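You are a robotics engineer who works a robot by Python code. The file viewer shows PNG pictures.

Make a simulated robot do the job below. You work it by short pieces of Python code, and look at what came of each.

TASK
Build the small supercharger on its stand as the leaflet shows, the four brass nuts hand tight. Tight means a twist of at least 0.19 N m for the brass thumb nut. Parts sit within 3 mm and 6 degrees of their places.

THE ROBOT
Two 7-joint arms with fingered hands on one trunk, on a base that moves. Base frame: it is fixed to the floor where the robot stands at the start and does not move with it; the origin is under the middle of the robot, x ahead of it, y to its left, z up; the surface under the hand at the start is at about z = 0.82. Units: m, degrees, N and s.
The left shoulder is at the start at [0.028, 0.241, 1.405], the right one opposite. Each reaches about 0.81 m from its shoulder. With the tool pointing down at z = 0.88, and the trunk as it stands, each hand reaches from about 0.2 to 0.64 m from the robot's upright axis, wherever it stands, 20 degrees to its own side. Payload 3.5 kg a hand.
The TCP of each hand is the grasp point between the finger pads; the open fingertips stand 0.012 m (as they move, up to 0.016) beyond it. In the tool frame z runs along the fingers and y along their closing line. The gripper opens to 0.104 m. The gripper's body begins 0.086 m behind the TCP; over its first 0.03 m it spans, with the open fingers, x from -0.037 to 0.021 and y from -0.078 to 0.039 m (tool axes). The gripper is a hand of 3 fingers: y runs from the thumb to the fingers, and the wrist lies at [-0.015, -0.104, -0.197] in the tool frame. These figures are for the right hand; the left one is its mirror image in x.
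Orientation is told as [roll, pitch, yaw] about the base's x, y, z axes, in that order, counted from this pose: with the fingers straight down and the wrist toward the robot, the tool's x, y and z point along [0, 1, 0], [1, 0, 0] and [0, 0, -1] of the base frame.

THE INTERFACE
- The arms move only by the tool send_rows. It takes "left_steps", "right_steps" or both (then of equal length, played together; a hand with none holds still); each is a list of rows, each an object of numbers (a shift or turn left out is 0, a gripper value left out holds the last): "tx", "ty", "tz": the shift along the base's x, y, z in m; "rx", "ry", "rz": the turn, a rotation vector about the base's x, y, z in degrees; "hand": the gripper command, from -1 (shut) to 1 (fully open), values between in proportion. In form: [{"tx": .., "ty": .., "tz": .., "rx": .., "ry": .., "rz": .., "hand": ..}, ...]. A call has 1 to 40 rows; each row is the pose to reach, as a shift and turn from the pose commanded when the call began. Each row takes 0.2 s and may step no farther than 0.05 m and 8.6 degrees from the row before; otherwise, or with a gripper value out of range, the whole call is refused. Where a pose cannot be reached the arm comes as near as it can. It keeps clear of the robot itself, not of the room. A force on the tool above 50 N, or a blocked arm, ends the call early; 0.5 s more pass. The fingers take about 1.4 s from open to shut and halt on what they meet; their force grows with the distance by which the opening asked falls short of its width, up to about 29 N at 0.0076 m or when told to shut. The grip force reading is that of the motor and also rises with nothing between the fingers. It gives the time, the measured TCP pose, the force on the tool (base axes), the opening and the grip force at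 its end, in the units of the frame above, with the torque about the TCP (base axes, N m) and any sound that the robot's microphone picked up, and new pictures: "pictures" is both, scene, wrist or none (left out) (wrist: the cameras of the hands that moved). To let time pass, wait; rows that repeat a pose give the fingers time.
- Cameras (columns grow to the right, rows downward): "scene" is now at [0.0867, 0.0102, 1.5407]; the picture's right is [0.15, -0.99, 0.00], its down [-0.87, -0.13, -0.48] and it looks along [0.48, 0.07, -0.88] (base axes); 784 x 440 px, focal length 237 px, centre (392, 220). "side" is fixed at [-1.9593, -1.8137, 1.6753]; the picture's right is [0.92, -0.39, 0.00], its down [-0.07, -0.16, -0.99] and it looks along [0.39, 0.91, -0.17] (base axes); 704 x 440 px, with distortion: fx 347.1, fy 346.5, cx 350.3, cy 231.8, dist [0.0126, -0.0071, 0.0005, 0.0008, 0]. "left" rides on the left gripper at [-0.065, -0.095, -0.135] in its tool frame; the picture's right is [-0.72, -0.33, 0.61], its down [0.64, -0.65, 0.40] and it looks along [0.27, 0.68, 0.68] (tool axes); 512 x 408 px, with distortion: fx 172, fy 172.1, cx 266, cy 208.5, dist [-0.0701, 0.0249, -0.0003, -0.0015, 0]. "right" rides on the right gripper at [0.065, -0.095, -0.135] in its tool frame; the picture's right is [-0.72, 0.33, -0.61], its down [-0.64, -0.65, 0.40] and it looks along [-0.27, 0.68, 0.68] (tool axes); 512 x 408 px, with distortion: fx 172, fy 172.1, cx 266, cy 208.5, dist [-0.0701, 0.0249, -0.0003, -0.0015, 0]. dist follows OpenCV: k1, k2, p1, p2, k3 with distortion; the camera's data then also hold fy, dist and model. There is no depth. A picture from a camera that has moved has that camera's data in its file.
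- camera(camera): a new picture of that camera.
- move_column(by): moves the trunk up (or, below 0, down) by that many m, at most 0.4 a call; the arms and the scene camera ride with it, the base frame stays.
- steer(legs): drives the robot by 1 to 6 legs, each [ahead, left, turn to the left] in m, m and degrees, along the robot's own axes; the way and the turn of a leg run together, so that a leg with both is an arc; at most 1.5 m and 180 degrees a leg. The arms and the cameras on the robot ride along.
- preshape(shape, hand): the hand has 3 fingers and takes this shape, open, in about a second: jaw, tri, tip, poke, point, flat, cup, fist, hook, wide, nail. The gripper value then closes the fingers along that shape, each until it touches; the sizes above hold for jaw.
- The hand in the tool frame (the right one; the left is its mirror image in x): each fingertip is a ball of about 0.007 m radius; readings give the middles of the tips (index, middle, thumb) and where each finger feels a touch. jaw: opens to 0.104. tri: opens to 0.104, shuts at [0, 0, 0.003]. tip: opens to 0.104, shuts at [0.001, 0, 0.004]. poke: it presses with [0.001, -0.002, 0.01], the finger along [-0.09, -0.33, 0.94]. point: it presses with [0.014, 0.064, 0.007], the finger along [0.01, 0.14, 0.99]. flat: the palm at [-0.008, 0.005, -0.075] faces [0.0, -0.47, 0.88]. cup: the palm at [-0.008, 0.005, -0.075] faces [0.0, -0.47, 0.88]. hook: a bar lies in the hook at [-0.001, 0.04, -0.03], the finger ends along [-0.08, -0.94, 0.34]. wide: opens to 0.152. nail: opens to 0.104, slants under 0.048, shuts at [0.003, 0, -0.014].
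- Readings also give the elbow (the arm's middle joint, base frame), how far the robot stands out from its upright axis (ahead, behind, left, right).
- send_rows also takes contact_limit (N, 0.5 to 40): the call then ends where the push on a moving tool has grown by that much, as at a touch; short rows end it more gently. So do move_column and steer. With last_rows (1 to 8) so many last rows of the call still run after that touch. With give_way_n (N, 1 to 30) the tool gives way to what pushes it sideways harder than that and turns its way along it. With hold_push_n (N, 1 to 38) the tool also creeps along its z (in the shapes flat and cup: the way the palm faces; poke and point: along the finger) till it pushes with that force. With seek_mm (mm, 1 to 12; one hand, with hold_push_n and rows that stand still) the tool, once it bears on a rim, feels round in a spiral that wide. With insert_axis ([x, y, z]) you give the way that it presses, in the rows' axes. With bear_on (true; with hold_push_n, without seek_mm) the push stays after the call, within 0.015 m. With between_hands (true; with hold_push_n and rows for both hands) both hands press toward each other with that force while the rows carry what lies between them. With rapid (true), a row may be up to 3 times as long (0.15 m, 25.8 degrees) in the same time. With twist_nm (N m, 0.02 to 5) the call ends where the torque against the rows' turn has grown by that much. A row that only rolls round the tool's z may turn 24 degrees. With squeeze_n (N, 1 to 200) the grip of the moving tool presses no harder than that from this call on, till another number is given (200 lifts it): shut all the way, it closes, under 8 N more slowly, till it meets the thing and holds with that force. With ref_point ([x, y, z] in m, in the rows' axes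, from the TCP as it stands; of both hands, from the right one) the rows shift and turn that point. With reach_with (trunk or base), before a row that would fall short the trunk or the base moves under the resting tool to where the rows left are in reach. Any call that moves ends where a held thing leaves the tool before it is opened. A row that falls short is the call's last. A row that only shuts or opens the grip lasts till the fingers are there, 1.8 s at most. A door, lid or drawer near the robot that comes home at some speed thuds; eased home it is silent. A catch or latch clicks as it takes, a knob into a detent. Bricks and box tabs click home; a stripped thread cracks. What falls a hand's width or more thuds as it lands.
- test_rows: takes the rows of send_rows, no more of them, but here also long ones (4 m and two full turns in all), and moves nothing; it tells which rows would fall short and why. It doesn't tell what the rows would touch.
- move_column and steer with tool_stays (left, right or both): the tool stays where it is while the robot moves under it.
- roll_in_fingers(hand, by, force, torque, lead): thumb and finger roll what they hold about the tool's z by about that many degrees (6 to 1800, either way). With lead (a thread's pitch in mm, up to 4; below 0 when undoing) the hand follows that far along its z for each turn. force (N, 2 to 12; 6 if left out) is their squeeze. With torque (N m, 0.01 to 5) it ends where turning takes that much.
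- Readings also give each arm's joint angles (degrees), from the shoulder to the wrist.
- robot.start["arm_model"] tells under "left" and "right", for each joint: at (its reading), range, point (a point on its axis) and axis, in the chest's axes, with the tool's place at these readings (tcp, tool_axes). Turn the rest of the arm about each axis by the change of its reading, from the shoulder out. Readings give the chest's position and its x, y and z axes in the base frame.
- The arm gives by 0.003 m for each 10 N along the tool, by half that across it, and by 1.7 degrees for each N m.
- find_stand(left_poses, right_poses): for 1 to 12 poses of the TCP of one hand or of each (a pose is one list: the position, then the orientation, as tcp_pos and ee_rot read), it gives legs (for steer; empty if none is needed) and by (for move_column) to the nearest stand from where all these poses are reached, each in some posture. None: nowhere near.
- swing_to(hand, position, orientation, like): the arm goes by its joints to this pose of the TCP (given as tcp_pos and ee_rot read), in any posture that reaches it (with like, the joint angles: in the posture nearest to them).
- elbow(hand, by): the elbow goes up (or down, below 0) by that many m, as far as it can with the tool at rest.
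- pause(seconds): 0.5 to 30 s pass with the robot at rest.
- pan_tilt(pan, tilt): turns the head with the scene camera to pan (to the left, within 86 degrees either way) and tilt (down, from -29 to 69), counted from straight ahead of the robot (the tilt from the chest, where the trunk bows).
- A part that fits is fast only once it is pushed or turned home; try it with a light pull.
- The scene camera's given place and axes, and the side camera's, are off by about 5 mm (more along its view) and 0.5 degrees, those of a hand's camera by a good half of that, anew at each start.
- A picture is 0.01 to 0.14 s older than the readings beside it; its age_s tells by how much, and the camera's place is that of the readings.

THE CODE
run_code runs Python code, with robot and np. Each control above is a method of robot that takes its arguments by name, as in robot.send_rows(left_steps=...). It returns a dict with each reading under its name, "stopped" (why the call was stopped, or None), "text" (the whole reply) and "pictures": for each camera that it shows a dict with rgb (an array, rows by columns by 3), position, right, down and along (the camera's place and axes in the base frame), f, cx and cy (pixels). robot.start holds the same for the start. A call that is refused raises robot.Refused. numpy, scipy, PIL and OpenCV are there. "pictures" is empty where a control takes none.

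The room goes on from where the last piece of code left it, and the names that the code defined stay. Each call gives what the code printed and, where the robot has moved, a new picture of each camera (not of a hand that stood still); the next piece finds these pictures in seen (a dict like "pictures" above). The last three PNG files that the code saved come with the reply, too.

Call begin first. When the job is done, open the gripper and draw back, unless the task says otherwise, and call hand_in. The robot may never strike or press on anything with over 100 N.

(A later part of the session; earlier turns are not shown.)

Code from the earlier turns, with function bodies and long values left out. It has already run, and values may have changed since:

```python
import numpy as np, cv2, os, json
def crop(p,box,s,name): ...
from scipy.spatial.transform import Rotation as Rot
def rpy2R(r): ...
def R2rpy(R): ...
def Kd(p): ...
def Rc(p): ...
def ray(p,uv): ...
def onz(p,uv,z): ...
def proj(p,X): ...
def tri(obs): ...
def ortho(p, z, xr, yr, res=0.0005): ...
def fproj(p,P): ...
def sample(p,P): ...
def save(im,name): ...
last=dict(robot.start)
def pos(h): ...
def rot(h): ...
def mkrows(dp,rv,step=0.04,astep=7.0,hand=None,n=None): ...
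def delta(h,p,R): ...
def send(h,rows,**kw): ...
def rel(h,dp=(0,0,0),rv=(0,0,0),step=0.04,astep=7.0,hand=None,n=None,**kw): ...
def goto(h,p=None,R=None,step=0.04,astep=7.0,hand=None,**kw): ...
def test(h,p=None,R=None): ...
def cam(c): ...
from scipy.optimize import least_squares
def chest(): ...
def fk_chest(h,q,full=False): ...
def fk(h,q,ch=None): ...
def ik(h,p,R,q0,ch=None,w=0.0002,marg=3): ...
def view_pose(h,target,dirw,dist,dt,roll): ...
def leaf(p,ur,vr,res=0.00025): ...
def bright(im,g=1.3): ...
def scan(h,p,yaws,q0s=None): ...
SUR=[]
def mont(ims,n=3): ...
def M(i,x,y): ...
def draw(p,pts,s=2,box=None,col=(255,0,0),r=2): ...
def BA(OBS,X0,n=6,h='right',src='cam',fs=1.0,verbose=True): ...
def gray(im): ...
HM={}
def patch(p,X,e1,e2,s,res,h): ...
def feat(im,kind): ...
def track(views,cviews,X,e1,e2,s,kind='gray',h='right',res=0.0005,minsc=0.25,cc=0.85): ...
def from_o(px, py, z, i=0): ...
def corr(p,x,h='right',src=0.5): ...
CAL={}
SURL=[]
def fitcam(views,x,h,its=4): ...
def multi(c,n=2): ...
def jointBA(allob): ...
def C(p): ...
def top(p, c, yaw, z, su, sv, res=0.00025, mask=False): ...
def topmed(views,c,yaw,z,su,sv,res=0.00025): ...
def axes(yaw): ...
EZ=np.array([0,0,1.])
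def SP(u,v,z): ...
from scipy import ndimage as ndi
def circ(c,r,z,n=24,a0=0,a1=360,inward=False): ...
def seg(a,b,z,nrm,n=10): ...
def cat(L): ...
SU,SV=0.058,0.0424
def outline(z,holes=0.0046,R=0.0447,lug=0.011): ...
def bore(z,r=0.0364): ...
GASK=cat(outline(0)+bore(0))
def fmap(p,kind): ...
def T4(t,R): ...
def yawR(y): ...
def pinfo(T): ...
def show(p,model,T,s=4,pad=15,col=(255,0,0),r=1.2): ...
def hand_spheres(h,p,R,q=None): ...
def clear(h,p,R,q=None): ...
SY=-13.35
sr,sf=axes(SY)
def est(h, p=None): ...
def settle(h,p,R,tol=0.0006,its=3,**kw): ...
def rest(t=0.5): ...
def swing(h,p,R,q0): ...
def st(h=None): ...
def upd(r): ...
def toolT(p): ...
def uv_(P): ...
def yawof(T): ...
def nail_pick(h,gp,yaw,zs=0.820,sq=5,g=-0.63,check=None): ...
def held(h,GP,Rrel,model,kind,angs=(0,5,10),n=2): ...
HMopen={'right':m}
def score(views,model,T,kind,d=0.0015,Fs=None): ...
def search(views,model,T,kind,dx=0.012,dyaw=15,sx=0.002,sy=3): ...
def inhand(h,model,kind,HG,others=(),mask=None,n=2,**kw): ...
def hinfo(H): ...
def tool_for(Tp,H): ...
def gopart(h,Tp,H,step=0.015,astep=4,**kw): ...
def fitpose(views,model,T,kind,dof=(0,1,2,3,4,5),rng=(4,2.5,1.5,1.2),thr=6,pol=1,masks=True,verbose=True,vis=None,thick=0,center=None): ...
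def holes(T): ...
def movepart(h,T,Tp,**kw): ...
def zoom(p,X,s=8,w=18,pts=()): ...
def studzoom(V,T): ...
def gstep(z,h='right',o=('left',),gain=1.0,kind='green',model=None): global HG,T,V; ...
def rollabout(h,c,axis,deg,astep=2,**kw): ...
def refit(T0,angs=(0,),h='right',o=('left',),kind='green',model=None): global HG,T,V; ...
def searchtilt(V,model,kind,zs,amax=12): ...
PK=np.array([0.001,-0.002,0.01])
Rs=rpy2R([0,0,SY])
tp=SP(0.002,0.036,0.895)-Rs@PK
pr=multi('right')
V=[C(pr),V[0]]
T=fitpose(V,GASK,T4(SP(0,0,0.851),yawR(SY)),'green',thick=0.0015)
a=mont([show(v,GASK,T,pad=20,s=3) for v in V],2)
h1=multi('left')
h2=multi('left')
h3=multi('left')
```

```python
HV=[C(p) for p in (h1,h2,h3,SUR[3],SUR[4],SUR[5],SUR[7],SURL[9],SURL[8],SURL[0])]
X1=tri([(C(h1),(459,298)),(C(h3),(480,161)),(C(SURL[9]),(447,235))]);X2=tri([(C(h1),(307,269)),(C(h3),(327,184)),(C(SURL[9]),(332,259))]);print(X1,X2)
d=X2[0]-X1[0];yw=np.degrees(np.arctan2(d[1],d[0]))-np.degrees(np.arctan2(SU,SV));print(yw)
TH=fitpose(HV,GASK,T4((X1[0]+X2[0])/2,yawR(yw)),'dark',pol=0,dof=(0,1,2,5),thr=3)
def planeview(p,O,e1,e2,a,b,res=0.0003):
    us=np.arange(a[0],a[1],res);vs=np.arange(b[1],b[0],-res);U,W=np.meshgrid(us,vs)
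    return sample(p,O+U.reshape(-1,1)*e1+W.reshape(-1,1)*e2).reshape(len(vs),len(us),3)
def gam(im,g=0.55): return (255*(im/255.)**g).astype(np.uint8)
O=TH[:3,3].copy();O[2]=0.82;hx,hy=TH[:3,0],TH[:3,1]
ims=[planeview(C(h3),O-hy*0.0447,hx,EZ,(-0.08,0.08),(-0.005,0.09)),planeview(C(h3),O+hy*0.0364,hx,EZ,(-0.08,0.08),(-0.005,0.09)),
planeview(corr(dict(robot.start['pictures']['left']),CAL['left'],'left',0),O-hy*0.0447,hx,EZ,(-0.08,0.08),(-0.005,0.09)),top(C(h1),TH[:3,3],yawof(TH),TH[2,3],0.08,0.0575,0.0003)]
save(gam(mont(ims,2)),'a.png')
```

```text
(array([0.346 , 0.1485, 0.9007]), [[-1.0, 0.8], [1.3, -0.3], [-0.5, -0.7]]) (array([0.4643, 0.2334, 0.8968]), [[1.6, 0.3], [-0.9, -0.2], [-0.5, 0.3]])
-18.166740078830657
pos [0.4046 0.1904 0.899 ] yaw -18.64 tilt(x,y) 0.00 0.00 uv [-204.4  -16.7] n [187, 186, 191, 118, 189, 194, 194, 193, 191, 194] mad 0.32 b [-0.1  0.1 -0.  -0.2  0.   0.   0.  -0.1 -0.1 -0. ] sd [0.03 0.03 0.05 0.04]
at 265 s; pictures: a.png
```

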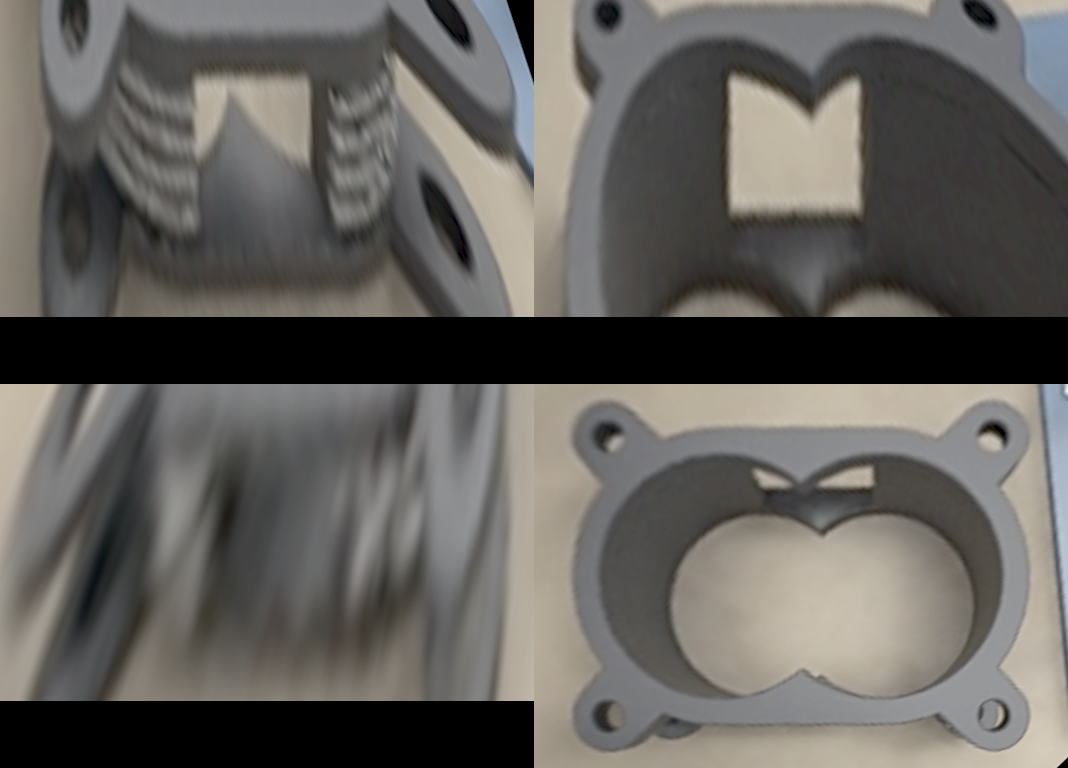

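```python
import inspect
src=open('/dev/null').read()
def fitpose(views,model,T,kind,dof=(0,1,2,3,4,5),rng=(4,2.5,1.5,1.2),thr=6,pol=1,masks=True,verbose=True,vis=None,thick=0):
    P0_,N0=model[:2];T=T.copy();dof=list(dof);Fs=[fmap(p,kind) for p in views]
    if len(model)>2: thick=model[2]
    if len(model)>3: pol=model[3]
    pol=np.broadcast_to(pol,len(P0_))[:,None]
    for rg in rng:
        obs=[]
        for p,F in zip(views,Fs):
            P0=P0_.copy();N=N0@T[:3,:3].T;P=P0@T[:3,:3].T+T[:3,3]
            if np.any(thick):
                fc=((np.array(p['position'])-P)*N).sum(1)>0
                P0[:,2]+=np.where(fc,-0.5,0.5)*thick;P=P0@T[:3,:3].T+T[:3,3]
            tg=np.cross(T[:3,2],N)
            uv=fproj(p,P);dn=fproj(p,P+N*2e-4)-uv;dt=fproj(p,P+tg*2e-4)-uv
            n=np.c_[dt[:,1],-dt[:,0]];n/=np.linalg.norm(n,axis=1)[:,None]+1e-12;n*=np.sign((n*dn).sum(1))[:,None]
            H,W=F.shape;ok=(uv.min(1)>3)&(uv[:,0]<W-4)&(uv[:,1]<H-4)
            mk=p.get('mask',HM.get(p.get('h'))) if masks else None
            if mk is not None: ok&=mk[np.clip(uv[:,1],0,H-1).astype(int),np.clip(uv[:,0],0,W-1).astype(int)]==0
            if vis is not None: ok&=vis(p,P,N,T)
            s=np.arange(-rg-0.5,rg+0.51,0.125);Q=uv[:,None,:]+n[:,None,:]*s[None,:,None]
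            v=ndi.map_coordinates(F,[Q[...,1],Q[...,0]],order=3,mode='nearest')
            g=v[:,:-8]-v[:,8:];g=np.where(pol==0,np.abs(g),g*pol);sm=s[4:-4]
            j=g.argmax(1);ok&=(g.max(1)>thr)&(j>0)&(j<len(sm)-1)
            obs.append((p,P0[ok],(uv+n*sm[j][:,None])[ok],n[ok]))
        def mk_(x):
            d=np.zeros(6);d[dof]=x[:len(dof)];return T4(T[:3,3]+d[:3],Rot.from_rotvec(d[3:]).as_matrix()@T[:3,:3])
        def f(x):
            U=mk_(x);r=[((fproj(p,P@U[:3,:3].T+U[:3,3])-e)*n).sum(1)+x[len(dof)+i] for i,(p,P,e,n) in enumerate(obs) if len(P)]
            return np.concatenate(r+[x[len(dof):]*2.0])
        s=least_squares(f,np.zeros(len(dof)+len(obs)),loss='cauchy',f_scale=max(0.25,rg/5),x_scale=np.r_[np.array([1e-3]*3+[2e-2]*3)[dof],np.ones(len(obs))]);T=mk_(s.x)
    mad=1.48*np.median(abs(s.fun));sd=(np.sqrt(np.diag(np.linalg.pinv(s.jac.T@s.jac)))*mad)[:len(dof)]
    if verbose: print(pinfo(T),'uv',(uv_(T[:3,3])[:2]*1000).round(1),'n',[len(o[1]) for o in obs],'mad %.2f'%mad,'sd',(sd*np.array([1e3]*3+[57.3]*3)[dof]).round(2))
    fitpose.obs=obs
    return T
def mk(*groups):
    P=[];N=[];t=[];po=[]
    for L,th,pl in groups:
        a,b=cat(L);P.append(a);N.append(b);t.append(np.full(len(a),th));po.append(np.full(len(a),pl))
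    return np.vstack(P),np.vstack(N),np.concatenate(t),np.concatenate(po)
def lugs(z,r=0.011,n=12): return [circ((s*SU,t*SV),r,z,n,np.degrees(np.arctan2(t*SV,s*0.034))-90,np.degrees(np.arctan2(t*SV,s*0.034))+90) for s in(1,-1) for t in(1,-1)]
def lugholes(z,r=0.0046,n=10): return [circ((s*SU,t*SV),r,z,n,inward=True) for s in(1,-1) for t in(1,-1)]
HOUS=mk((outline(0)+bore(0),0,0),(lugs(-0.005),0.010,1),(lugs(-0.074),0.010,1),(lugholes(-0.069),0,0))
def showobs(k,s=4,pad=15):
    p,P,e,n=fitpose.obs[k];H,W=p['rgb'].shape[:2]
    x0,y0,x1,y1=int(max(0,e[:,0].min()-pad)),int(max(0,e[:,1].min()-pad)),int(min(W,e[:,0].max()+pad)),int(min(H,e[:,1].max()+pad))
    return (x0,y0,x1,y1)
def showfit(k,T,s=4,pad=15,g=1):
    p,P,e,n=fitpose.obs[k];box=showobs(k,pad=pad);s=min(s,700/(box[2]-box[0]),700/(box[3]-box[1]))
    q=dict(p);q['rgb']=gam(p['rgb'],g);return draw(q,P@T[:3,:3].T+T[:3,3],s,box,r=1.2)
TH=fitpose(HV,HOUS,TH,'dark',dof=(0,1,2,5),thr=3)
HMopen['left']=np.zeros((408,512),np.uint8);HMopen['left'][:,21:]=HMopen['right'][:,::-1][:,:491];HMopen['left'][:,:21]=HMopen['left'][:,21:22]
Rg=rpy2R([0,0,yawof(TH)]);gp=TH[:3,3]+[0,0,-0.004]+TH[:3,0]*0.001
goto('left',gp+[0,0,0.07],Rg,hand=1);send('left',[{'hand':1}]*3);print(last['left_fingertips'],last['left_width'])
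settle('left',gp+[0,0,0.022],Rg,tol=0.001)
pa=multi('left');pa['mask']=HMopen['left'];T=fitpose([C(pa)],HOUS,TH,'dark',dof=(0,1,5),thr=3);a=showfit(0,T,g=0.6)
rel('left',(0,0,-0.018),step=0.005,contact_limit=5);e=settle('left',gp,Rg);print(e);st('left')
save(a,'a.png')
```

```text
pos [0.4047 0.1905 0.899 ] yaw -18.66 tilt(x,y) 0.00 0.00 uv [-204.5  -16.7] n [262, 274, 262, 199, 290, 293, 292, 276, 276, 277] mad 0.35 sd [0.03 0.03 0.05 0.03]
goto err [ 0.0034 -0.001  -0.0013] [-0.2 -0.  -0.1]
[[-0.0061, 0.058, 0.0018], [0.0109, 0.0595, 0.0028], [-0.0001, -0.0599, 0.0019]] 0.1
pos [0.4042 0.1898 0.899 ] yaw -18.68 tilt(x,y) 0.00 0.00 uv [-203.7  -17. ] n [188] mad 0.35 sd [0.08 0.08 0.09]
(array([0.0009, 0.0002, 0.0001]), array([ 0.3787, -0.0531,  0.045 ]))
left [0.4058, 0.1905, 0.8957] [0.3, -0.5, -18.7] F [-0.1, 0.8, 1.3] Fm None M [0.01, 0.02, -0.02] w 0.1 g 0.1 touch None q [30, 48, -69, 106, 14, -48, 53] stop None
at 282 s; pictures: scene, left, side, a.png
```

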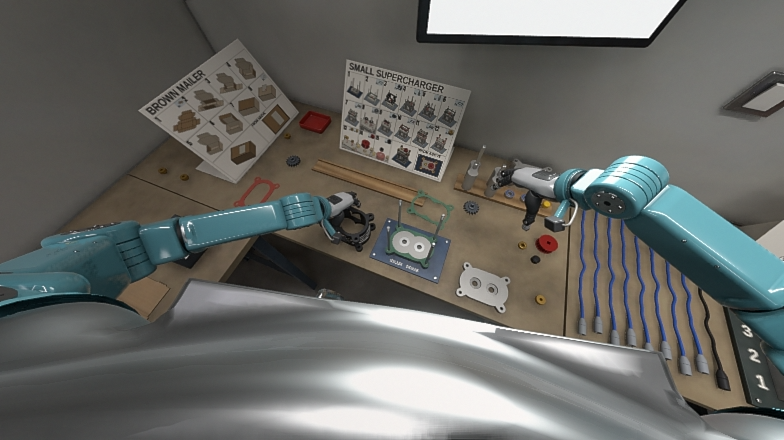

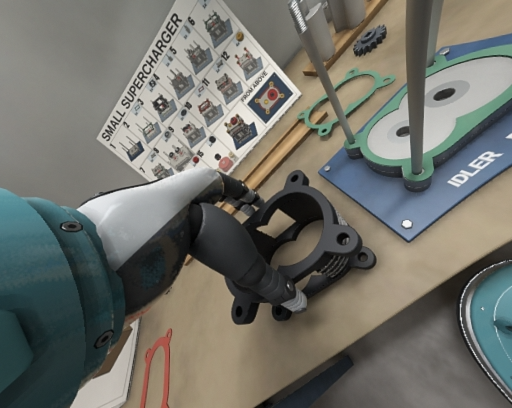

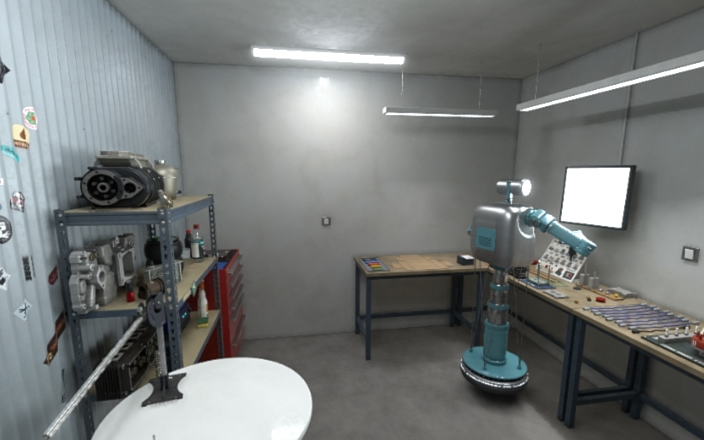

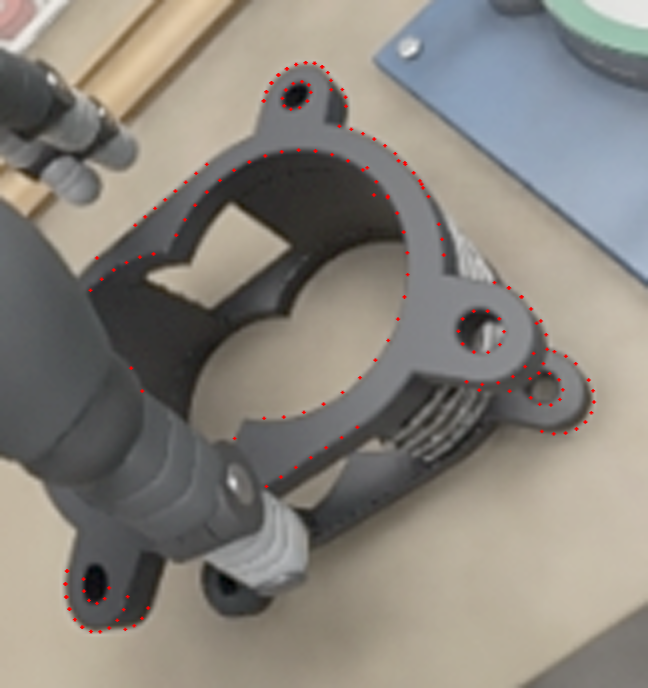

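```python
send('left',[{'hand':0.3}]*3,squeeze_n=14);st('left');print(last['left_fingertips'])
rel('left',(0,0,0.02),step=0.004);rest(1);st('left');print(last['left_fingertips'])
HG=np.linalg.inv(T4(gp,Rg))@TH
HG,T,V=inhand('left',HOUS,'dark',HG,mask=HMopen['left'],thr=3);print(hinfo(HG))
rel('left',(0,0.0,0.02),step=0.01);rest(2)
HG,T,V=inhand('left',HOUS,'dark',HG,mask=HMopen['left'],thr=3);print(hinfo(HG));st('left')
save(showfit(0,T,g=0.6),'a.png')
```

```text
left [0.4055, 0.1904, 0.8958] [0.3, -0.5, -18.6] F [-0.2, 0.3, 0.3] Fm [-0.14, 0.17, 0.12] M [0.01, 0.0, 0.03] w 0.0861 g 13.8 touch [[-0.0064, 0.0432, 0.0048], [0.0114, 0.0431, 0.0041], [-0.0006, -0.0459, -0.0029]] q [30, 48, -69, 106, 14, -48, 53] stop None
[[-0.0052, 0.0483, 0.0035], [0.0107, 0.0486, 0.0036], [-0.0004, -0.0525, 0.0029]]
left [0.4051, 0.1919, 0.9158] [0.3, -0.5, -18.6] F [0.7, 0.3, -6.5] Fm [-0.16, -0.17, -5.87] M [0.0, 0.0, 0.01] w 0.0863 g 13.7 touch [[-0.0057, 0.0429, 0.004], [0.0116, 0.0441, 0.0049], [-0.0002, -0.0464, -0.0037]] q [32, 50, -68, 109, 17, -51, 52] stop None
[[-0.0052, 0.0483, 0.0035], [0.0108, 0.0485, 0.0036], [-0.0004, -0.0513, 0.0026]]
pos [0.4042 0.1918 0.9172] yaw -18.76 tilt(x,y) -0.35 -0.25 uv [-205.7  -17.5] n [180] mad 0.31 sd [0.1  0.07 0.13 0.09 0.1  0.08]
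inhand t [ 0.3 -0.8 -1.6] rot [0.15 0.02 0.05]
pos [0.4029 0.1917 0.9363] yaw -18.69 tilt(x,y) -0.68 0.09 uv [-205.2  -18.7] n [172] mad 0.36 sd [0.14 0.09 0.2  0.13 0.14 0.09]
inhand t [ 0.3 -0.8 -1.8] rot [-0.29 -0.16 -0.03]
left [0.4037, 0.1918, 0.9353] [0.3, -0.5, -18.6] F [-0.1, -0.4, -6.4] Fm [-0.08, 0.07, -5.82] M [-0.01, 0.0, 0.0] w 0.0863 g 13.7 touch [[-0.006, 0.0438, 0.0047], [0.0115, 0.0428, 0.0047], [-0.0006, -0.046, -0.0035]] q [33, 51, -68, 113, 19, -53, 52] stop None
at 295 s; pictures: scene, left, side, a.png
```

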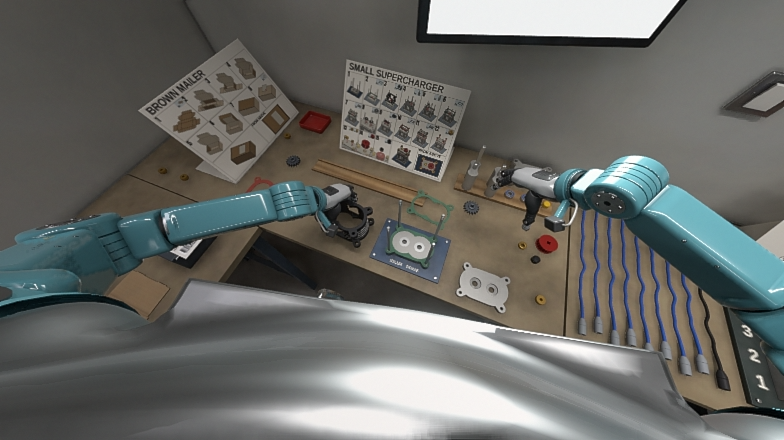

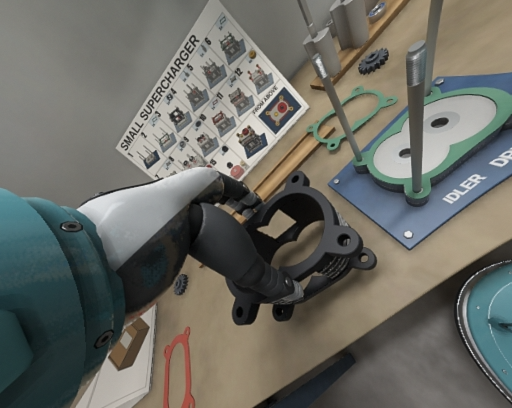

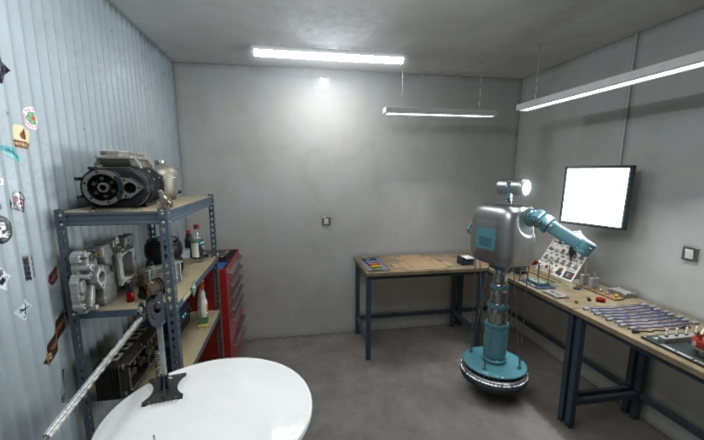

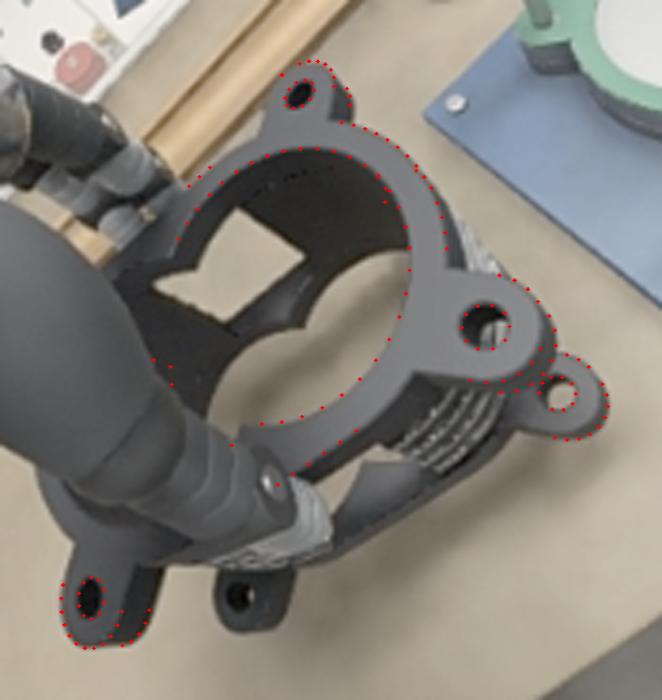

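```python
send('left',[{'hand':0.2}]*2,squeeze_n=20)
goto('right',[0.38,-0.21,0.98],[0,0,55],hand=-0.85);st('right')
m=np.zeros((408,512),np.uint8);cv2.fillPoly(m,[np.array([(512,195),(440,185),(335,162),(312,172),(290,195),(255,220),(245,270),(285,305),(340,292),(400,360),(450,408),(512,408)])],1);HM['right']=m
Tp=T4(SP(0,0,1.095),yawR(SY));p,R=tool_for(Tp,HG);print(test('left',p,R))
gopart('left',T4(SP(-0.2,-0.01,1.10),yawR(SY)),HG,step=0.012);st('left')
HG,T,V=inhand('left',HOUS,'dark',HG,mask=HMopen['left'],thr=3);print(hinfo(HG))
print(test('left',p,R))
```

```text
right [0.3799, -0.2083, 0.9778] [0.0, -0.1, 54.9] F [-0.1, -0.5, 0.4] Fm None M [0.01, 0.01, -0.02] w 0.0317 g 0.1 touch None q [27, 58, -51, 113, 63, -47, -12] stop None
every row is in reach
left fingertips at the last pose, as now bent (base frame): [[0.42, -0.031, 1.089], [0.425, -0.014, 1.089], [0.327, -0.002, 1.091]]
goto err [-0.0025  0.0019 -0.0014] [-0.  -0.3  0.2]
left [0.4134, 0.1822, 1.0996] [0.1, 0.6, -13.6] F [-0.4, -0.1, -6.4] Fm None M [-0.01, -0.04, 0.01] w 0.0847 g 19.6 touch [[-0.007, 0.0429, 0.0042], [0.0111, 0.0433, 0.0036], [-0.0004, -0.046, -0.002]] q [49, 53, -58, 130, 39, -81, 54] stop None
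pos [0.4115 0.1826 1.1001] yaw -13.31 tilt(x,y) 0.63 -0.39 uv [-198.4   -8.2] n [167] mad 0.35 sd [0.12 0.08 0.16 0.12 0.13 0.09]
inhand t [ 0.1 -1.4 -1.7] rot [ 0.02  0.13 -0.33]
every row is in reach
left fingertips at the last pose, as now bent (base frame): [[0.418, -0.029, 1.088], [0.423, -0.011, 1.088], [0.324, 0.0, 1.089]]
at 303 s; pictures: scene, right, left, side
```

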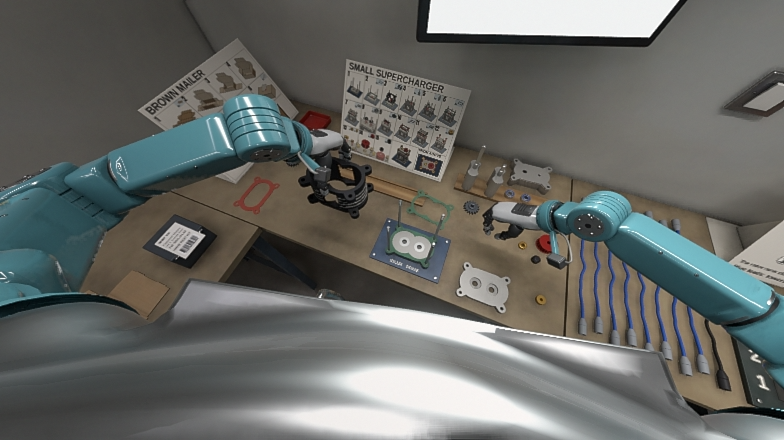

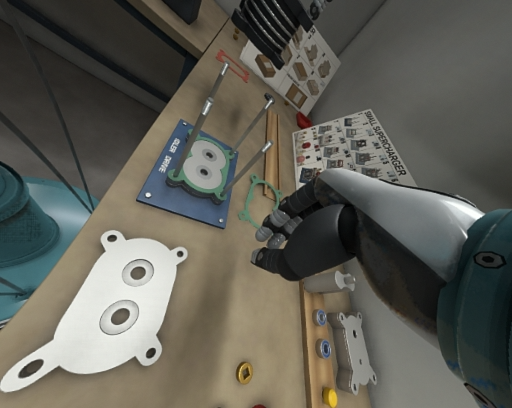

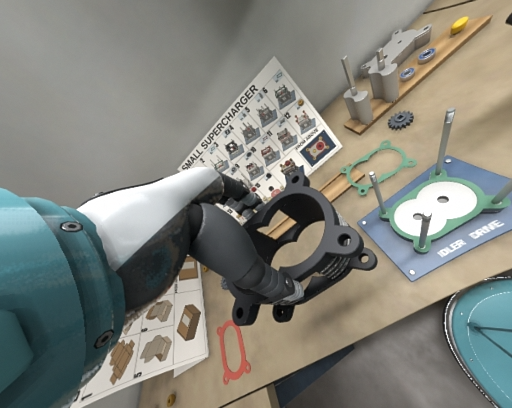

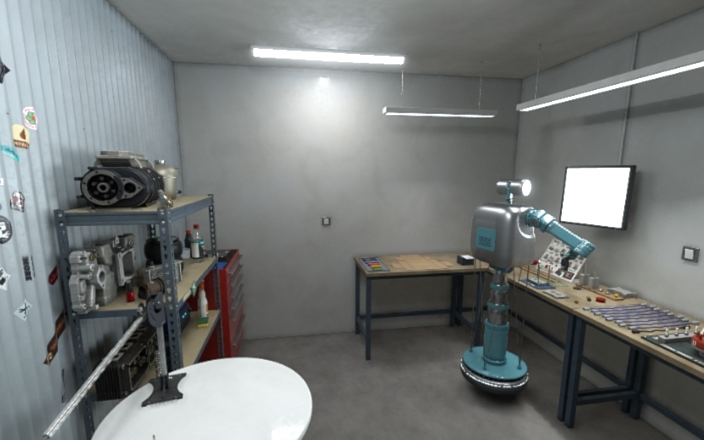

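```python
goto('right',[0.39,-0.23,1.04],[0,0,60])
gopart('left',T4(SP(0,0,1.097),yawR(SY)),HG,step=0.012);st('left')
def hfit():
    global HG,T,V
    HG,T,V=inhand('left',HOUS,'dark',HG,others=['right'],mask=HMopen['left'],thr=3)
    print(hinfo(HG),'low',holes(T@T4([0,0,-0.079],np.eye(3))),'F',last['left_wrist_force'])
def hstep(z,gain=1.0,**kw):
    Tp=T4(SP(0,0,z),yawR(SY));Tp[:2,3]=T[:2,3]+gain*(Tp[:2,3]-T[:2,3])
    movepart('left',T,Tp,**{'step':0.003,'astep':1,**kw});hfit()
hfit();hstep(1.083);hstep(1.082,0.7)
save(mont([showfit(0,T,g=0.6),showfit(1,T,g=0.6)],2),'a.png')
```

```text
left [0.3748, -0.0109, 1.0952] [0.1, 0.3, -13.5] F [0.0, 0.0, -5.2] Fm None M [0.03, 0.0, 0.02] w 0.0847 g 20.2 touch [[-0.0055, 0.0429, 0.0046], [0.0125, 0.043, 0.0043], [0.0001, -0.0462, -0.0025]] q [54, 15, -72, 121, 23, -103, 69] stop None
pos [ 0.3729 -0.0101  1.0973] yaw -13.54 tilt(x,y) 1.04 -0.43 uv [-2.  -1.3] n [172, 249] mad 0.55 sd [0.13 0.12 0.11 0.1  0.13 0.13]
inhand t [ 0.5 -2.1 -2.8] rot [0.85 0.18 0.03] low [[-2.4, -2.6, 21.3], [-2.1, -2.6, 19.7], [-2.1, -3.0, 19.3], [-2.4, -3.0, 21.0]] F [0.0, 0.0, -5.2]
pos [ 0.3728 -0.0133  1.0831] yaw -13.45 tilt(x,y) -0.30 0.65 uv [ 1.2 -0.7] n [165, 254] mad 0.68 sd [0.18 0.15 0.15 0.14 0.2  0.18]
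inhand t [ 0.5 -2.2 -3.1] rot [ 0.58  0.12 -0.11] low [[1.9, 0.0, 5.2], [2.0, 0.0, 5.8], [2.0, -0.2, 7.0], [1.9, -0.2, 6.3]] F [0.0, 0.6, -5.2]
pos [ 0.3749 -0.0125  1.0818] yaw -13.30 tilt(x,y) 0.34 0.18 uv [-0.1  1.2] n [165, 254] mad 0.42 sd [0.09 0.09 0.09 0.08 0.11 0.09]
inhand t [ 0.3 -2.4 -2.8] rot [ 1.04 -0.4   0.21] low [[0.3, 0.7, 4.8], [0.2, 0.7, 4.3], [0.2, 0.8, 4.9], [0.3, 0.8, 5.3]] F [0.5, 0.7, -6.4]
at 310 s; pictures: scene, right, left, side, a.png
```

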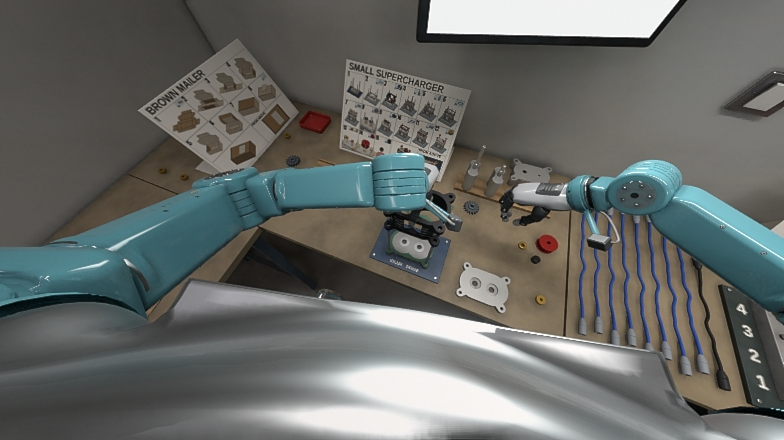

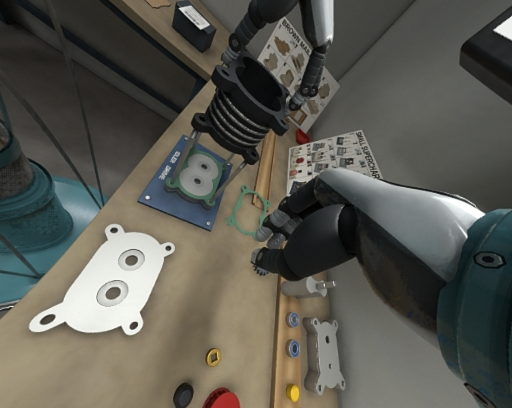

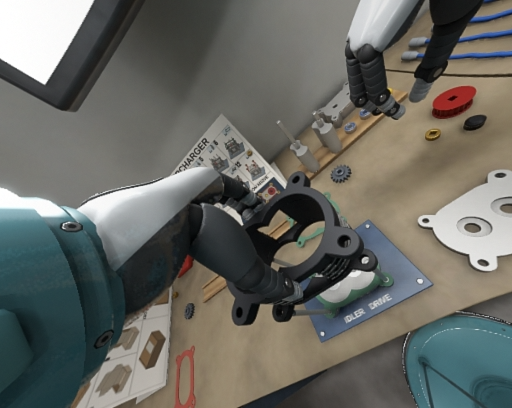

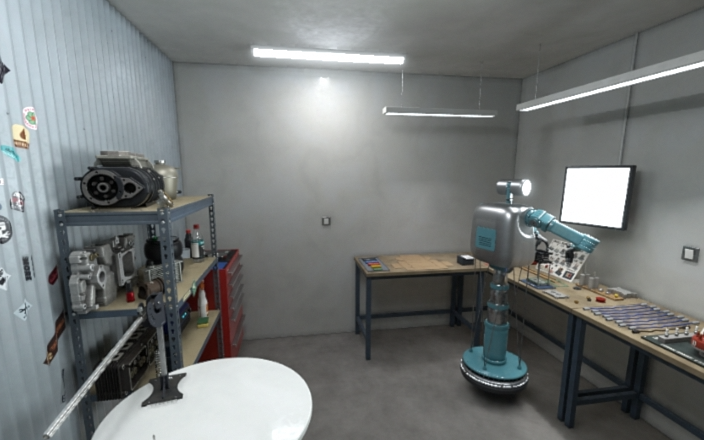

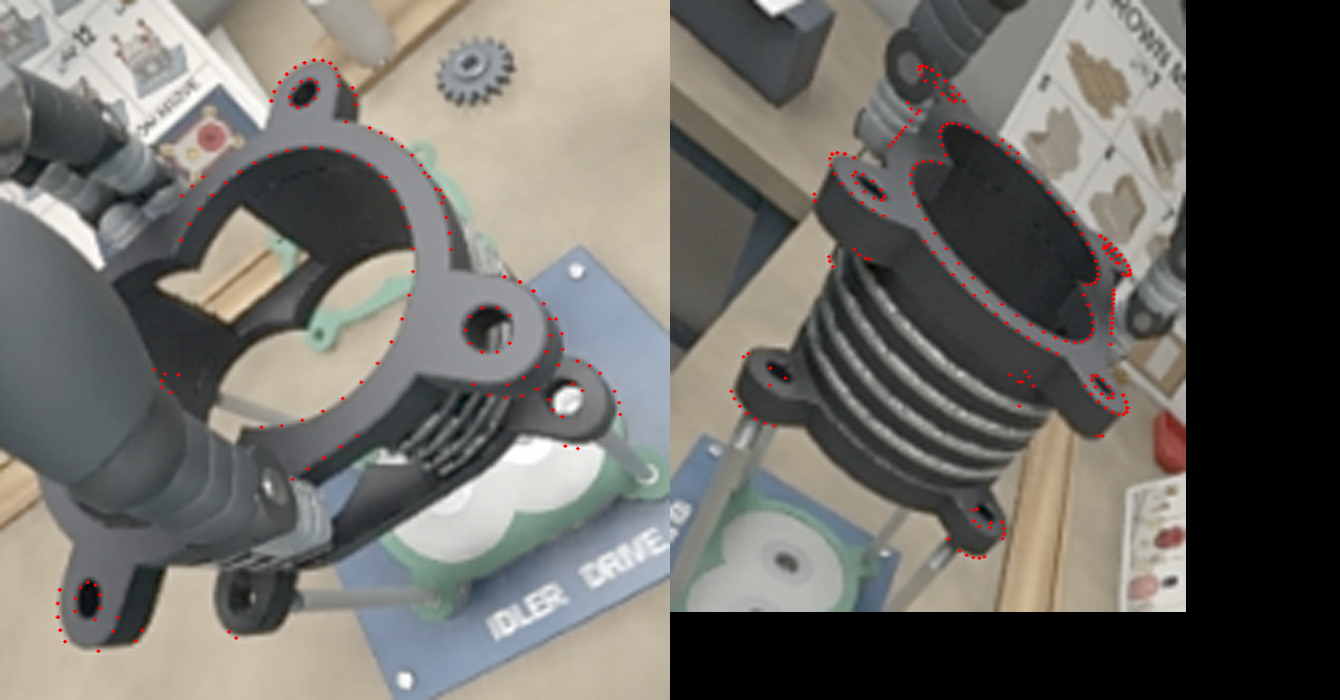

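```python
hstep(1.066,0.5,contact_limit=4);st('left')
if not last['stopped']:
    for z in (1.045,1.025,1.012):
        hstep(z,0.5,contact_limit=5,step=0.004)
        if last['stopped']:break
st('left');save(mont([showfit(0,T,g=0.6),showfit(1,T,g=0.6)],2),'a.png')
```

```text
pos [ 0.3728 -0.0143  1.0652] yaw -13.17 tilt(x,y) -1.10 -0.63 uv [ 2.1 -0.5] n [152, 240] mad 0.60 sd [0.14 0.14 0.18 0.15 0.18 0.16]
inhand t [-0.1 -2.4 -3.2] rot [ 0.18  0.48 -0.41] low [[1.0, 0.6, -11.6], [0.8, 0.6, -10.2], [0.8, 1.0, -12.0], [1.0, 1.0, -13.3]] F [-1.5, 0.7, -5.4]
left [0.3753, -0.0145, 1.0619] [0.3, -1.2, -13.6] F [-1.5, 0.7, -5.4] Fm None M [0.0, -0.01, 0.08] w 0.0843 g 20.2 touch [[-0.0063, 0.0426, 0.0037], [0.01, 0.0433, 0.004], [-0.0011, -0.0465, -0.001]] q [51, 16, -76, 119, 17, -98, 70] stop None
>> stopped in row 4 (left hand): the force on the tool changed by as much as was asked; the commanded pose now lies on the row's line, as far along as the tool got
STOPPED: stopped in row 4 (left hand): the force on the tool changed by as much as was asked; the commanded pose now lies on the row's line, as far along as the tool got
pos [ 0.3736 -0.0126  1.0606] yaw -13.17 tilt(x,y) 0.27 -0.12 uv [ 0.2 -0. ] n [178, 252] mad 0.51 sd [0.12 0.12 0.11 0.1  0.14 0.13]
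inhand t [ 0.  -2.3 -2.4] rot [ 0.87 -0.26 -0.27] low [[0.3, -0.6, -16.1], [0.0, -0.6, -16.6], [0.0, -0.2, -16.7], [0.3, -0.2, -16.2]] F [0.3, -0.5, -4.9]
left [0.3757, -0.0126, 1.0586] [0.3, -0.5, -13.4] F [0.3, -0.5, -4.9] Fm None M [0.02, -0.01, 0.0] w 0.0836 g 20.3 touch [[-0.0065, 0.0434, 0.0041], [0.0107, 0.0431, 0.0044], [0.0003, -0.0462, -0.0006]] q [51, 16, -76, 118, 18, -97, 70] stop stopped in row 4 (left hand): the force on the tool changed by as much as was asked; the commanded pose now lies on the row's line, as far along as the tool got
at 313 s; pictures: scene, left, side, a.png
```

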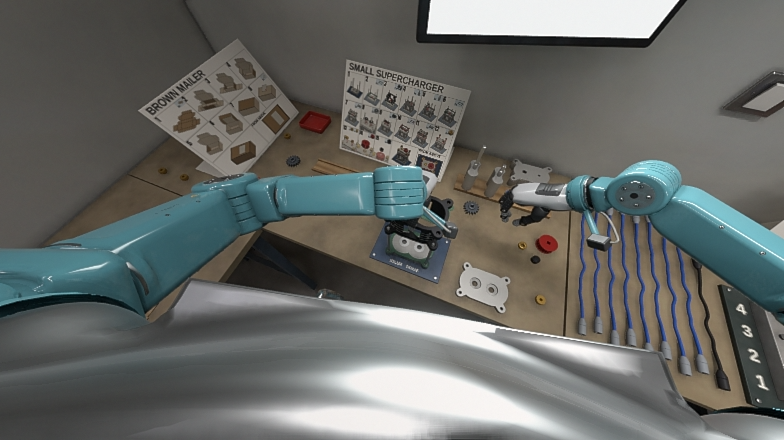

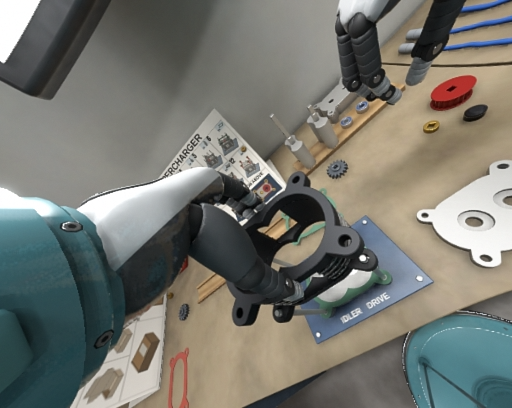

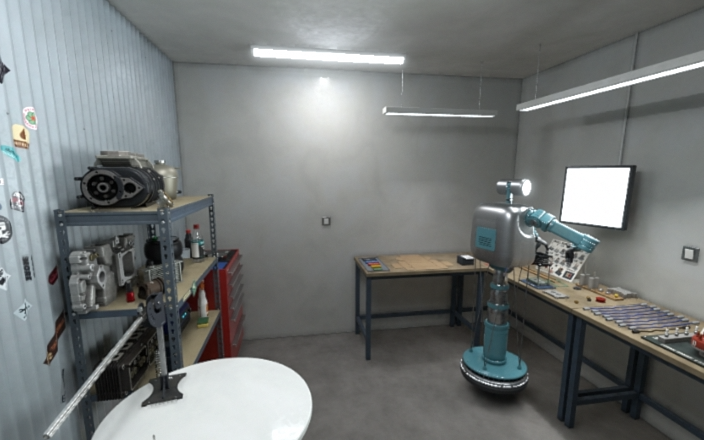

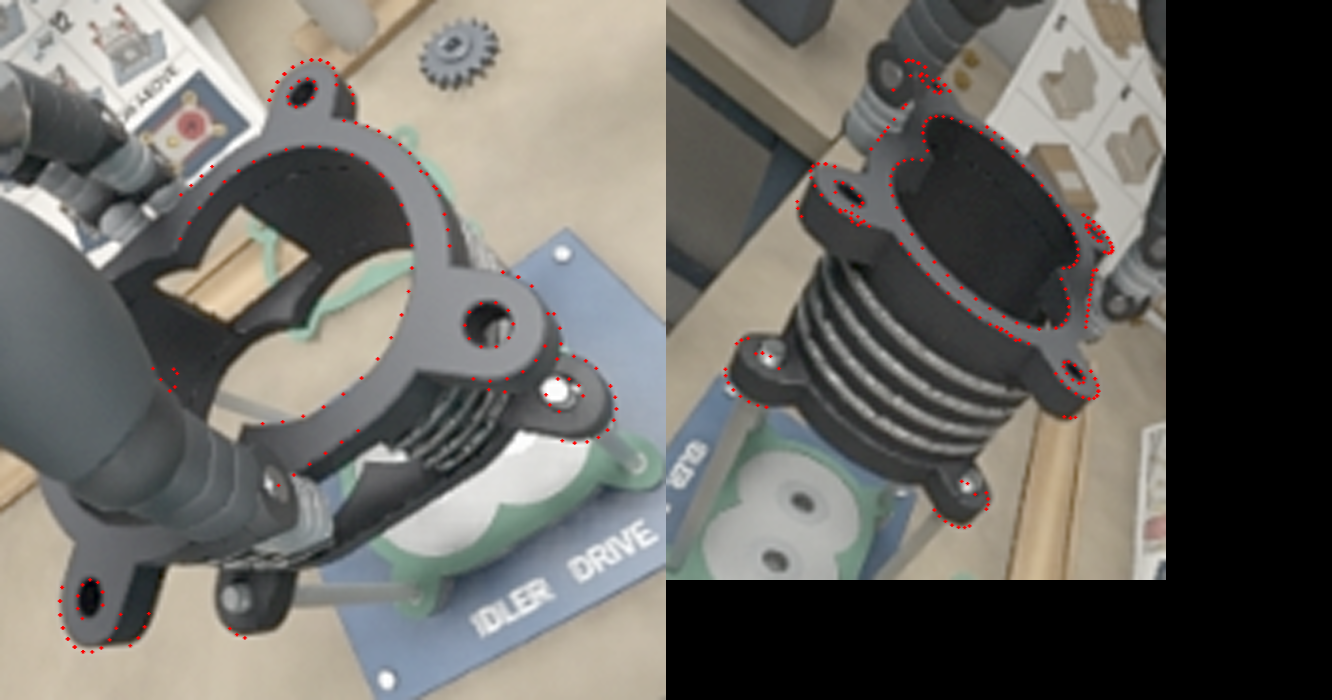

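```python
for z in (1.045,1.028,1.013,1.012):
    hstep(z,0.5,contact_limit=8,step=0.004)
    if last['stopped']:break
st('left');print(holes(T))
if not last['stopped']:
    hstep(0.995,0.4,contact_limit=8,step=0.003);st('left')
save(mont([showfit(0,T,g=0.6),showfit(1,T,g=0.6)],2),'a.png')
```

```text
pos [ 0.3728 -0.0138  1.0446] yaw -12.96 tilt(x,y) 0.68 -0.34 uv [ 1.6 -0.6] n [151, 242] mad 0.52 sd [0.13 0.13 0.15 0.12 0.17 0.14]
inhand t [-0.  -3.  -3.1] rot [ 1.29 -0.1  -0.54] low [[1.6, -2.0, -31.7], [1.1, -2.0, -32.8], [1.1, -1.2, -33.2], [1.6, -1.2, -32.1]] F [0.1, 0.5, -6.6]
pos [ 0.3729 -0.0113  1.0282] yaw -13.74 tilt(x,y) -0.84 0.20 uv [-0.8 -1. ] n [169, 248] mad 0.45 sd [0.1  0.11 0.12 0.1  0.15 0.13]
inhand t [-0.1 -2.4 -3. ] rot [ 0.47 -0.08 -0.19] low [[-1.1, 0.6, -49.4], [-0.5, 0.6, -48.2], [-0.5, -0.2, -48.2], [-1.1, -0.2, -49.4]] F [0.5, -0.2, -5.6]
pos [ 0.3732 -0.0133  1.015 ] yaw -13.44 tilt(x,y) 0.22 -0.45 uv [ 1.  -0.3] n [169, 257] mad 0.43 sd [0.11 0.09 0.11 0.1  0.14 0.11]
inhand t [ 0.2 -2.6 -2.7] rot [ 1.05  0.46 -0.41] low [[0.4, -0.6, -61.3], [0.6, -0.6, -61.8], [0.6, -0.8, -62.6], [0.4, -0.8, -62.1]] F [0.4, 0.9, -4.4]
pos [ 0.3738 -0.0111  1.0112] yaw -13.39 tilt(x,y) 0.45 0.32 uv [-1.2 -0.2] n [164, 265] mad 0.37 sd [0.09 0.08 0.09 0.08 0.11 0.08]
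inhand t [ 0.1 -2.6 -2.3] rot [ 1.32  0.14 -0.3 ] low [[-0.7, -0.7, -65.9], [-0.6, -0.7, -66.4], [-0.6, -0.7, -65.6], [-0.7, -0.7, -65.1]] F [0.1, 0.0, -5.6]
left [0.3765, -0.0116, 1.0096] [-0.5, -0.9, -13.6] F [0.1, 0.0, -5.6] Fm None M [-0.01, -0.03, 0.06] w 0.0836 g 19.9 touch [[-0.0063, 0.0427, 0.0042], [0.0115, 0.0433, 0.0038], [-0.0003, -0.0469, -0.001]] q [46, 18, -79, 114, 12, -89, 71] stop None
[[-1.3, -0.1, 13.1], [-1.2, -0.2, 12.6], [-1.2, -0.2, 13.4], [-1.3, -0.2, 13.9]]
pos [ 0.373  -0.0123  0.9957] yaw -13.25 tilt(x,y) -0.48 0.32 uv [ 0.1 -0.7] n [148, 243] mad 0.57 sd [0.18 0.16 0.23 0.15 0.2  0.18]
inhand t [-0.1 -2.7 -3.3] rot [ 0.72  0.19 -0.42] low [[0.5, -0.0, -81.9], [0.3, -0.1, -81.1], [0.3, 0.1, -80.7], [0.5, 0.1, -81.5]] F [-2.3, -1.3, -4.0]
left [0.3755, -0.0118, 0.9925] [-0.4, -1.3, -13.6] F [-2.3, -1.3, -4.0] Fm None M [0.01, 0.12, 0.09] w 0.0835 g 20.3 touch [[-0.006, 0.0426, 0.0042], [0.0107, 0.0419, 0.0039], [-0.0013, -0.0466, -0.0011]] q [45, 18, -80, 112, 10, -86, 71] stop None
at 318 s; pictures: scene, left, side, a.png
```

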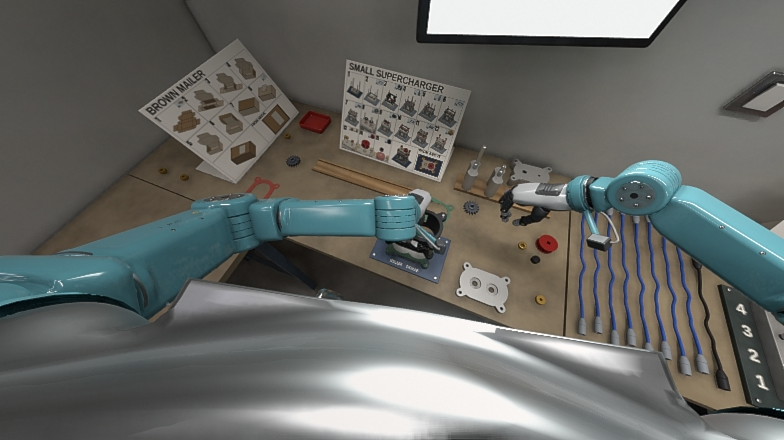

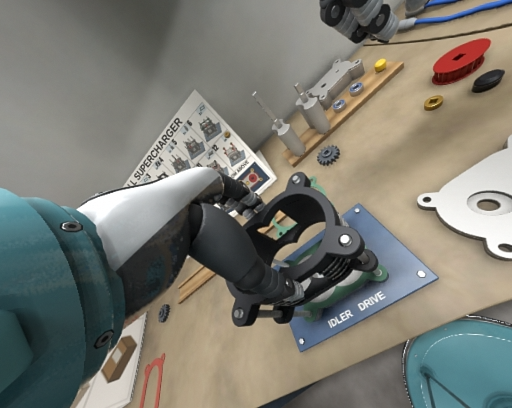

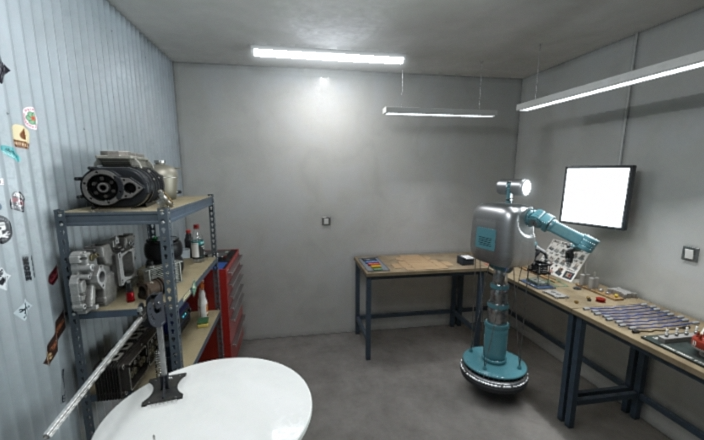

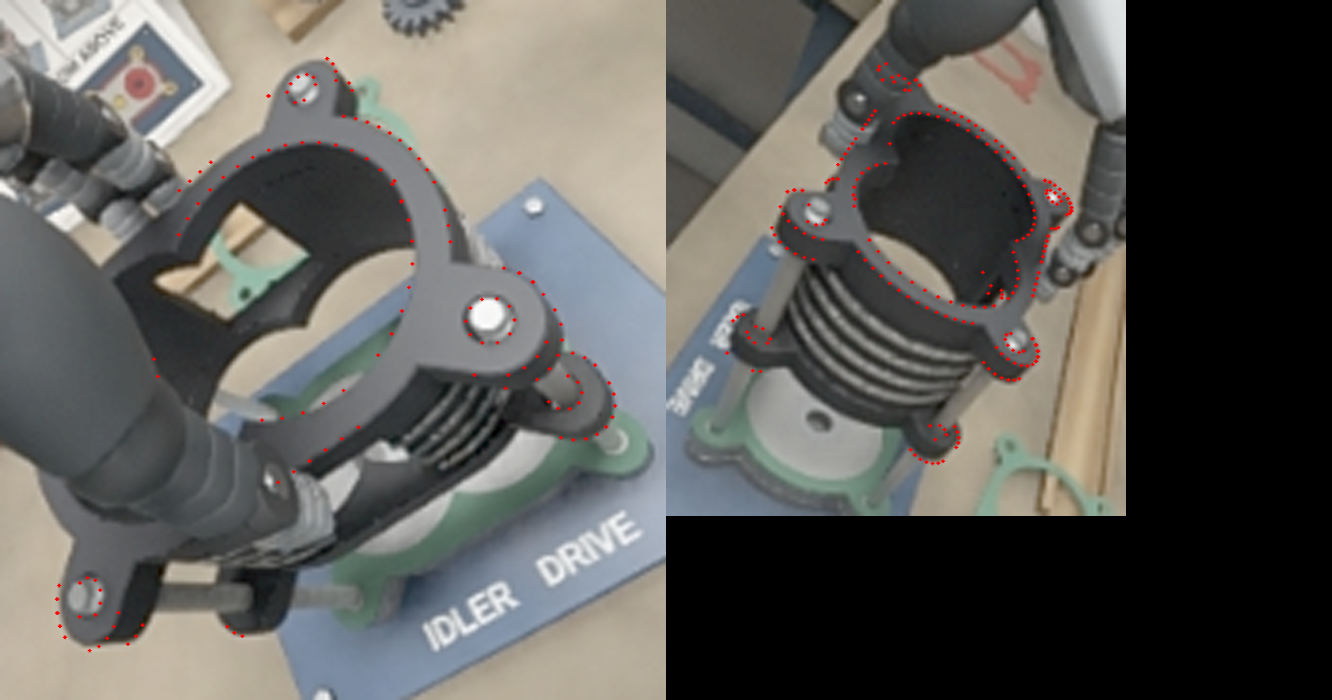

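```python
def Fm(h,t=0.6): rest(t);return np.array(last[h+'_mean force'])
def slide(h,dz,stepdz=0.015,k=0.0003,lim=8,verbose=True):
    n=int(np.ceil(abs(dz)/stepdz))
    for i in range(n):
        F=Fm(h,0.5);d=np.r_[np.clip(F[:2]*k,-0.0015,0.0015),dz/n]
        rel(h,d,step=0.004,contact_limit=lim)
        if verbose: print(F,pos(h))
        if last['stopped']: return False
    return True
slide('left',-0.058);hfit()
slide('left',-0.012,lim=7);hfit();print(Fm('left'))
```

```text
[-0.88 -0.39 -5.22] [ 0.3765 -0.0139  0.9772]
[-0.73  0.41 -5.63] [ 0.3758 -0.0128  0.9621]
[-0.57  0.08 -6.25] [ 0.376  -0.0129  0.9482]
[-0.67  1.42 -5.64] [ 0.3759 -0.0118  0.9338]
pos [ 0.3732 -0.0118  0.9354] yaw -13.29 tilt(x,y) -0.38 -0.32 uv [-0.5 -0.6] n [150, 260] mad 0.54 sd [0.17 0.14 0.23 0.16 0.19 0.14]
inhand t [ 0.8 -2.1 -2. ] rot [ 1.    0.68 -0.19] low [[-1.0, -0.3, -141.5], [-1.0, -0.3, -141.0], [-1.1, -0.1, -141.8], [-1.0, -0.1, -142.3]] F [-0.3, -0.1, -5.8]
>> stopped in row 4 (left hand): the force on the tool changed by as much as was asked; the commanded pose now lies on the row's line, as far along as the tool got
STOPPED: stopped in row 4 (left hand): the force on the tool changed by as much as was asked; the commanded pose now lies on the row's line, as far along as the tool got
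[-0.55  0.35 -5.72] [ 0.3756 -0.0142  0.9293]
pos [ 0.3728 -0.0136  0.9313] yaw -13.12 tilt(x,y) -0.69 0.03 uv [ 1.5 -0.6] n [142, 259] mad 0.52 sd [0.16 0.13 0.25 0.15 0.19 0.14]
inhand t [ 0.4 -2.4 -2.4] rot [ 1.46  0.48 -0.42] low [[1.4, 0.1, -146.0], [1.1, 0.1, -145.0], [1.1, 0.6, -145.3], [1.4, 0.6, -146.3]] F [-2.3, 1.9, 0.6]
[-0.66 -0.05 -0.93]
at 328 s; pictures: scene, left, side
```

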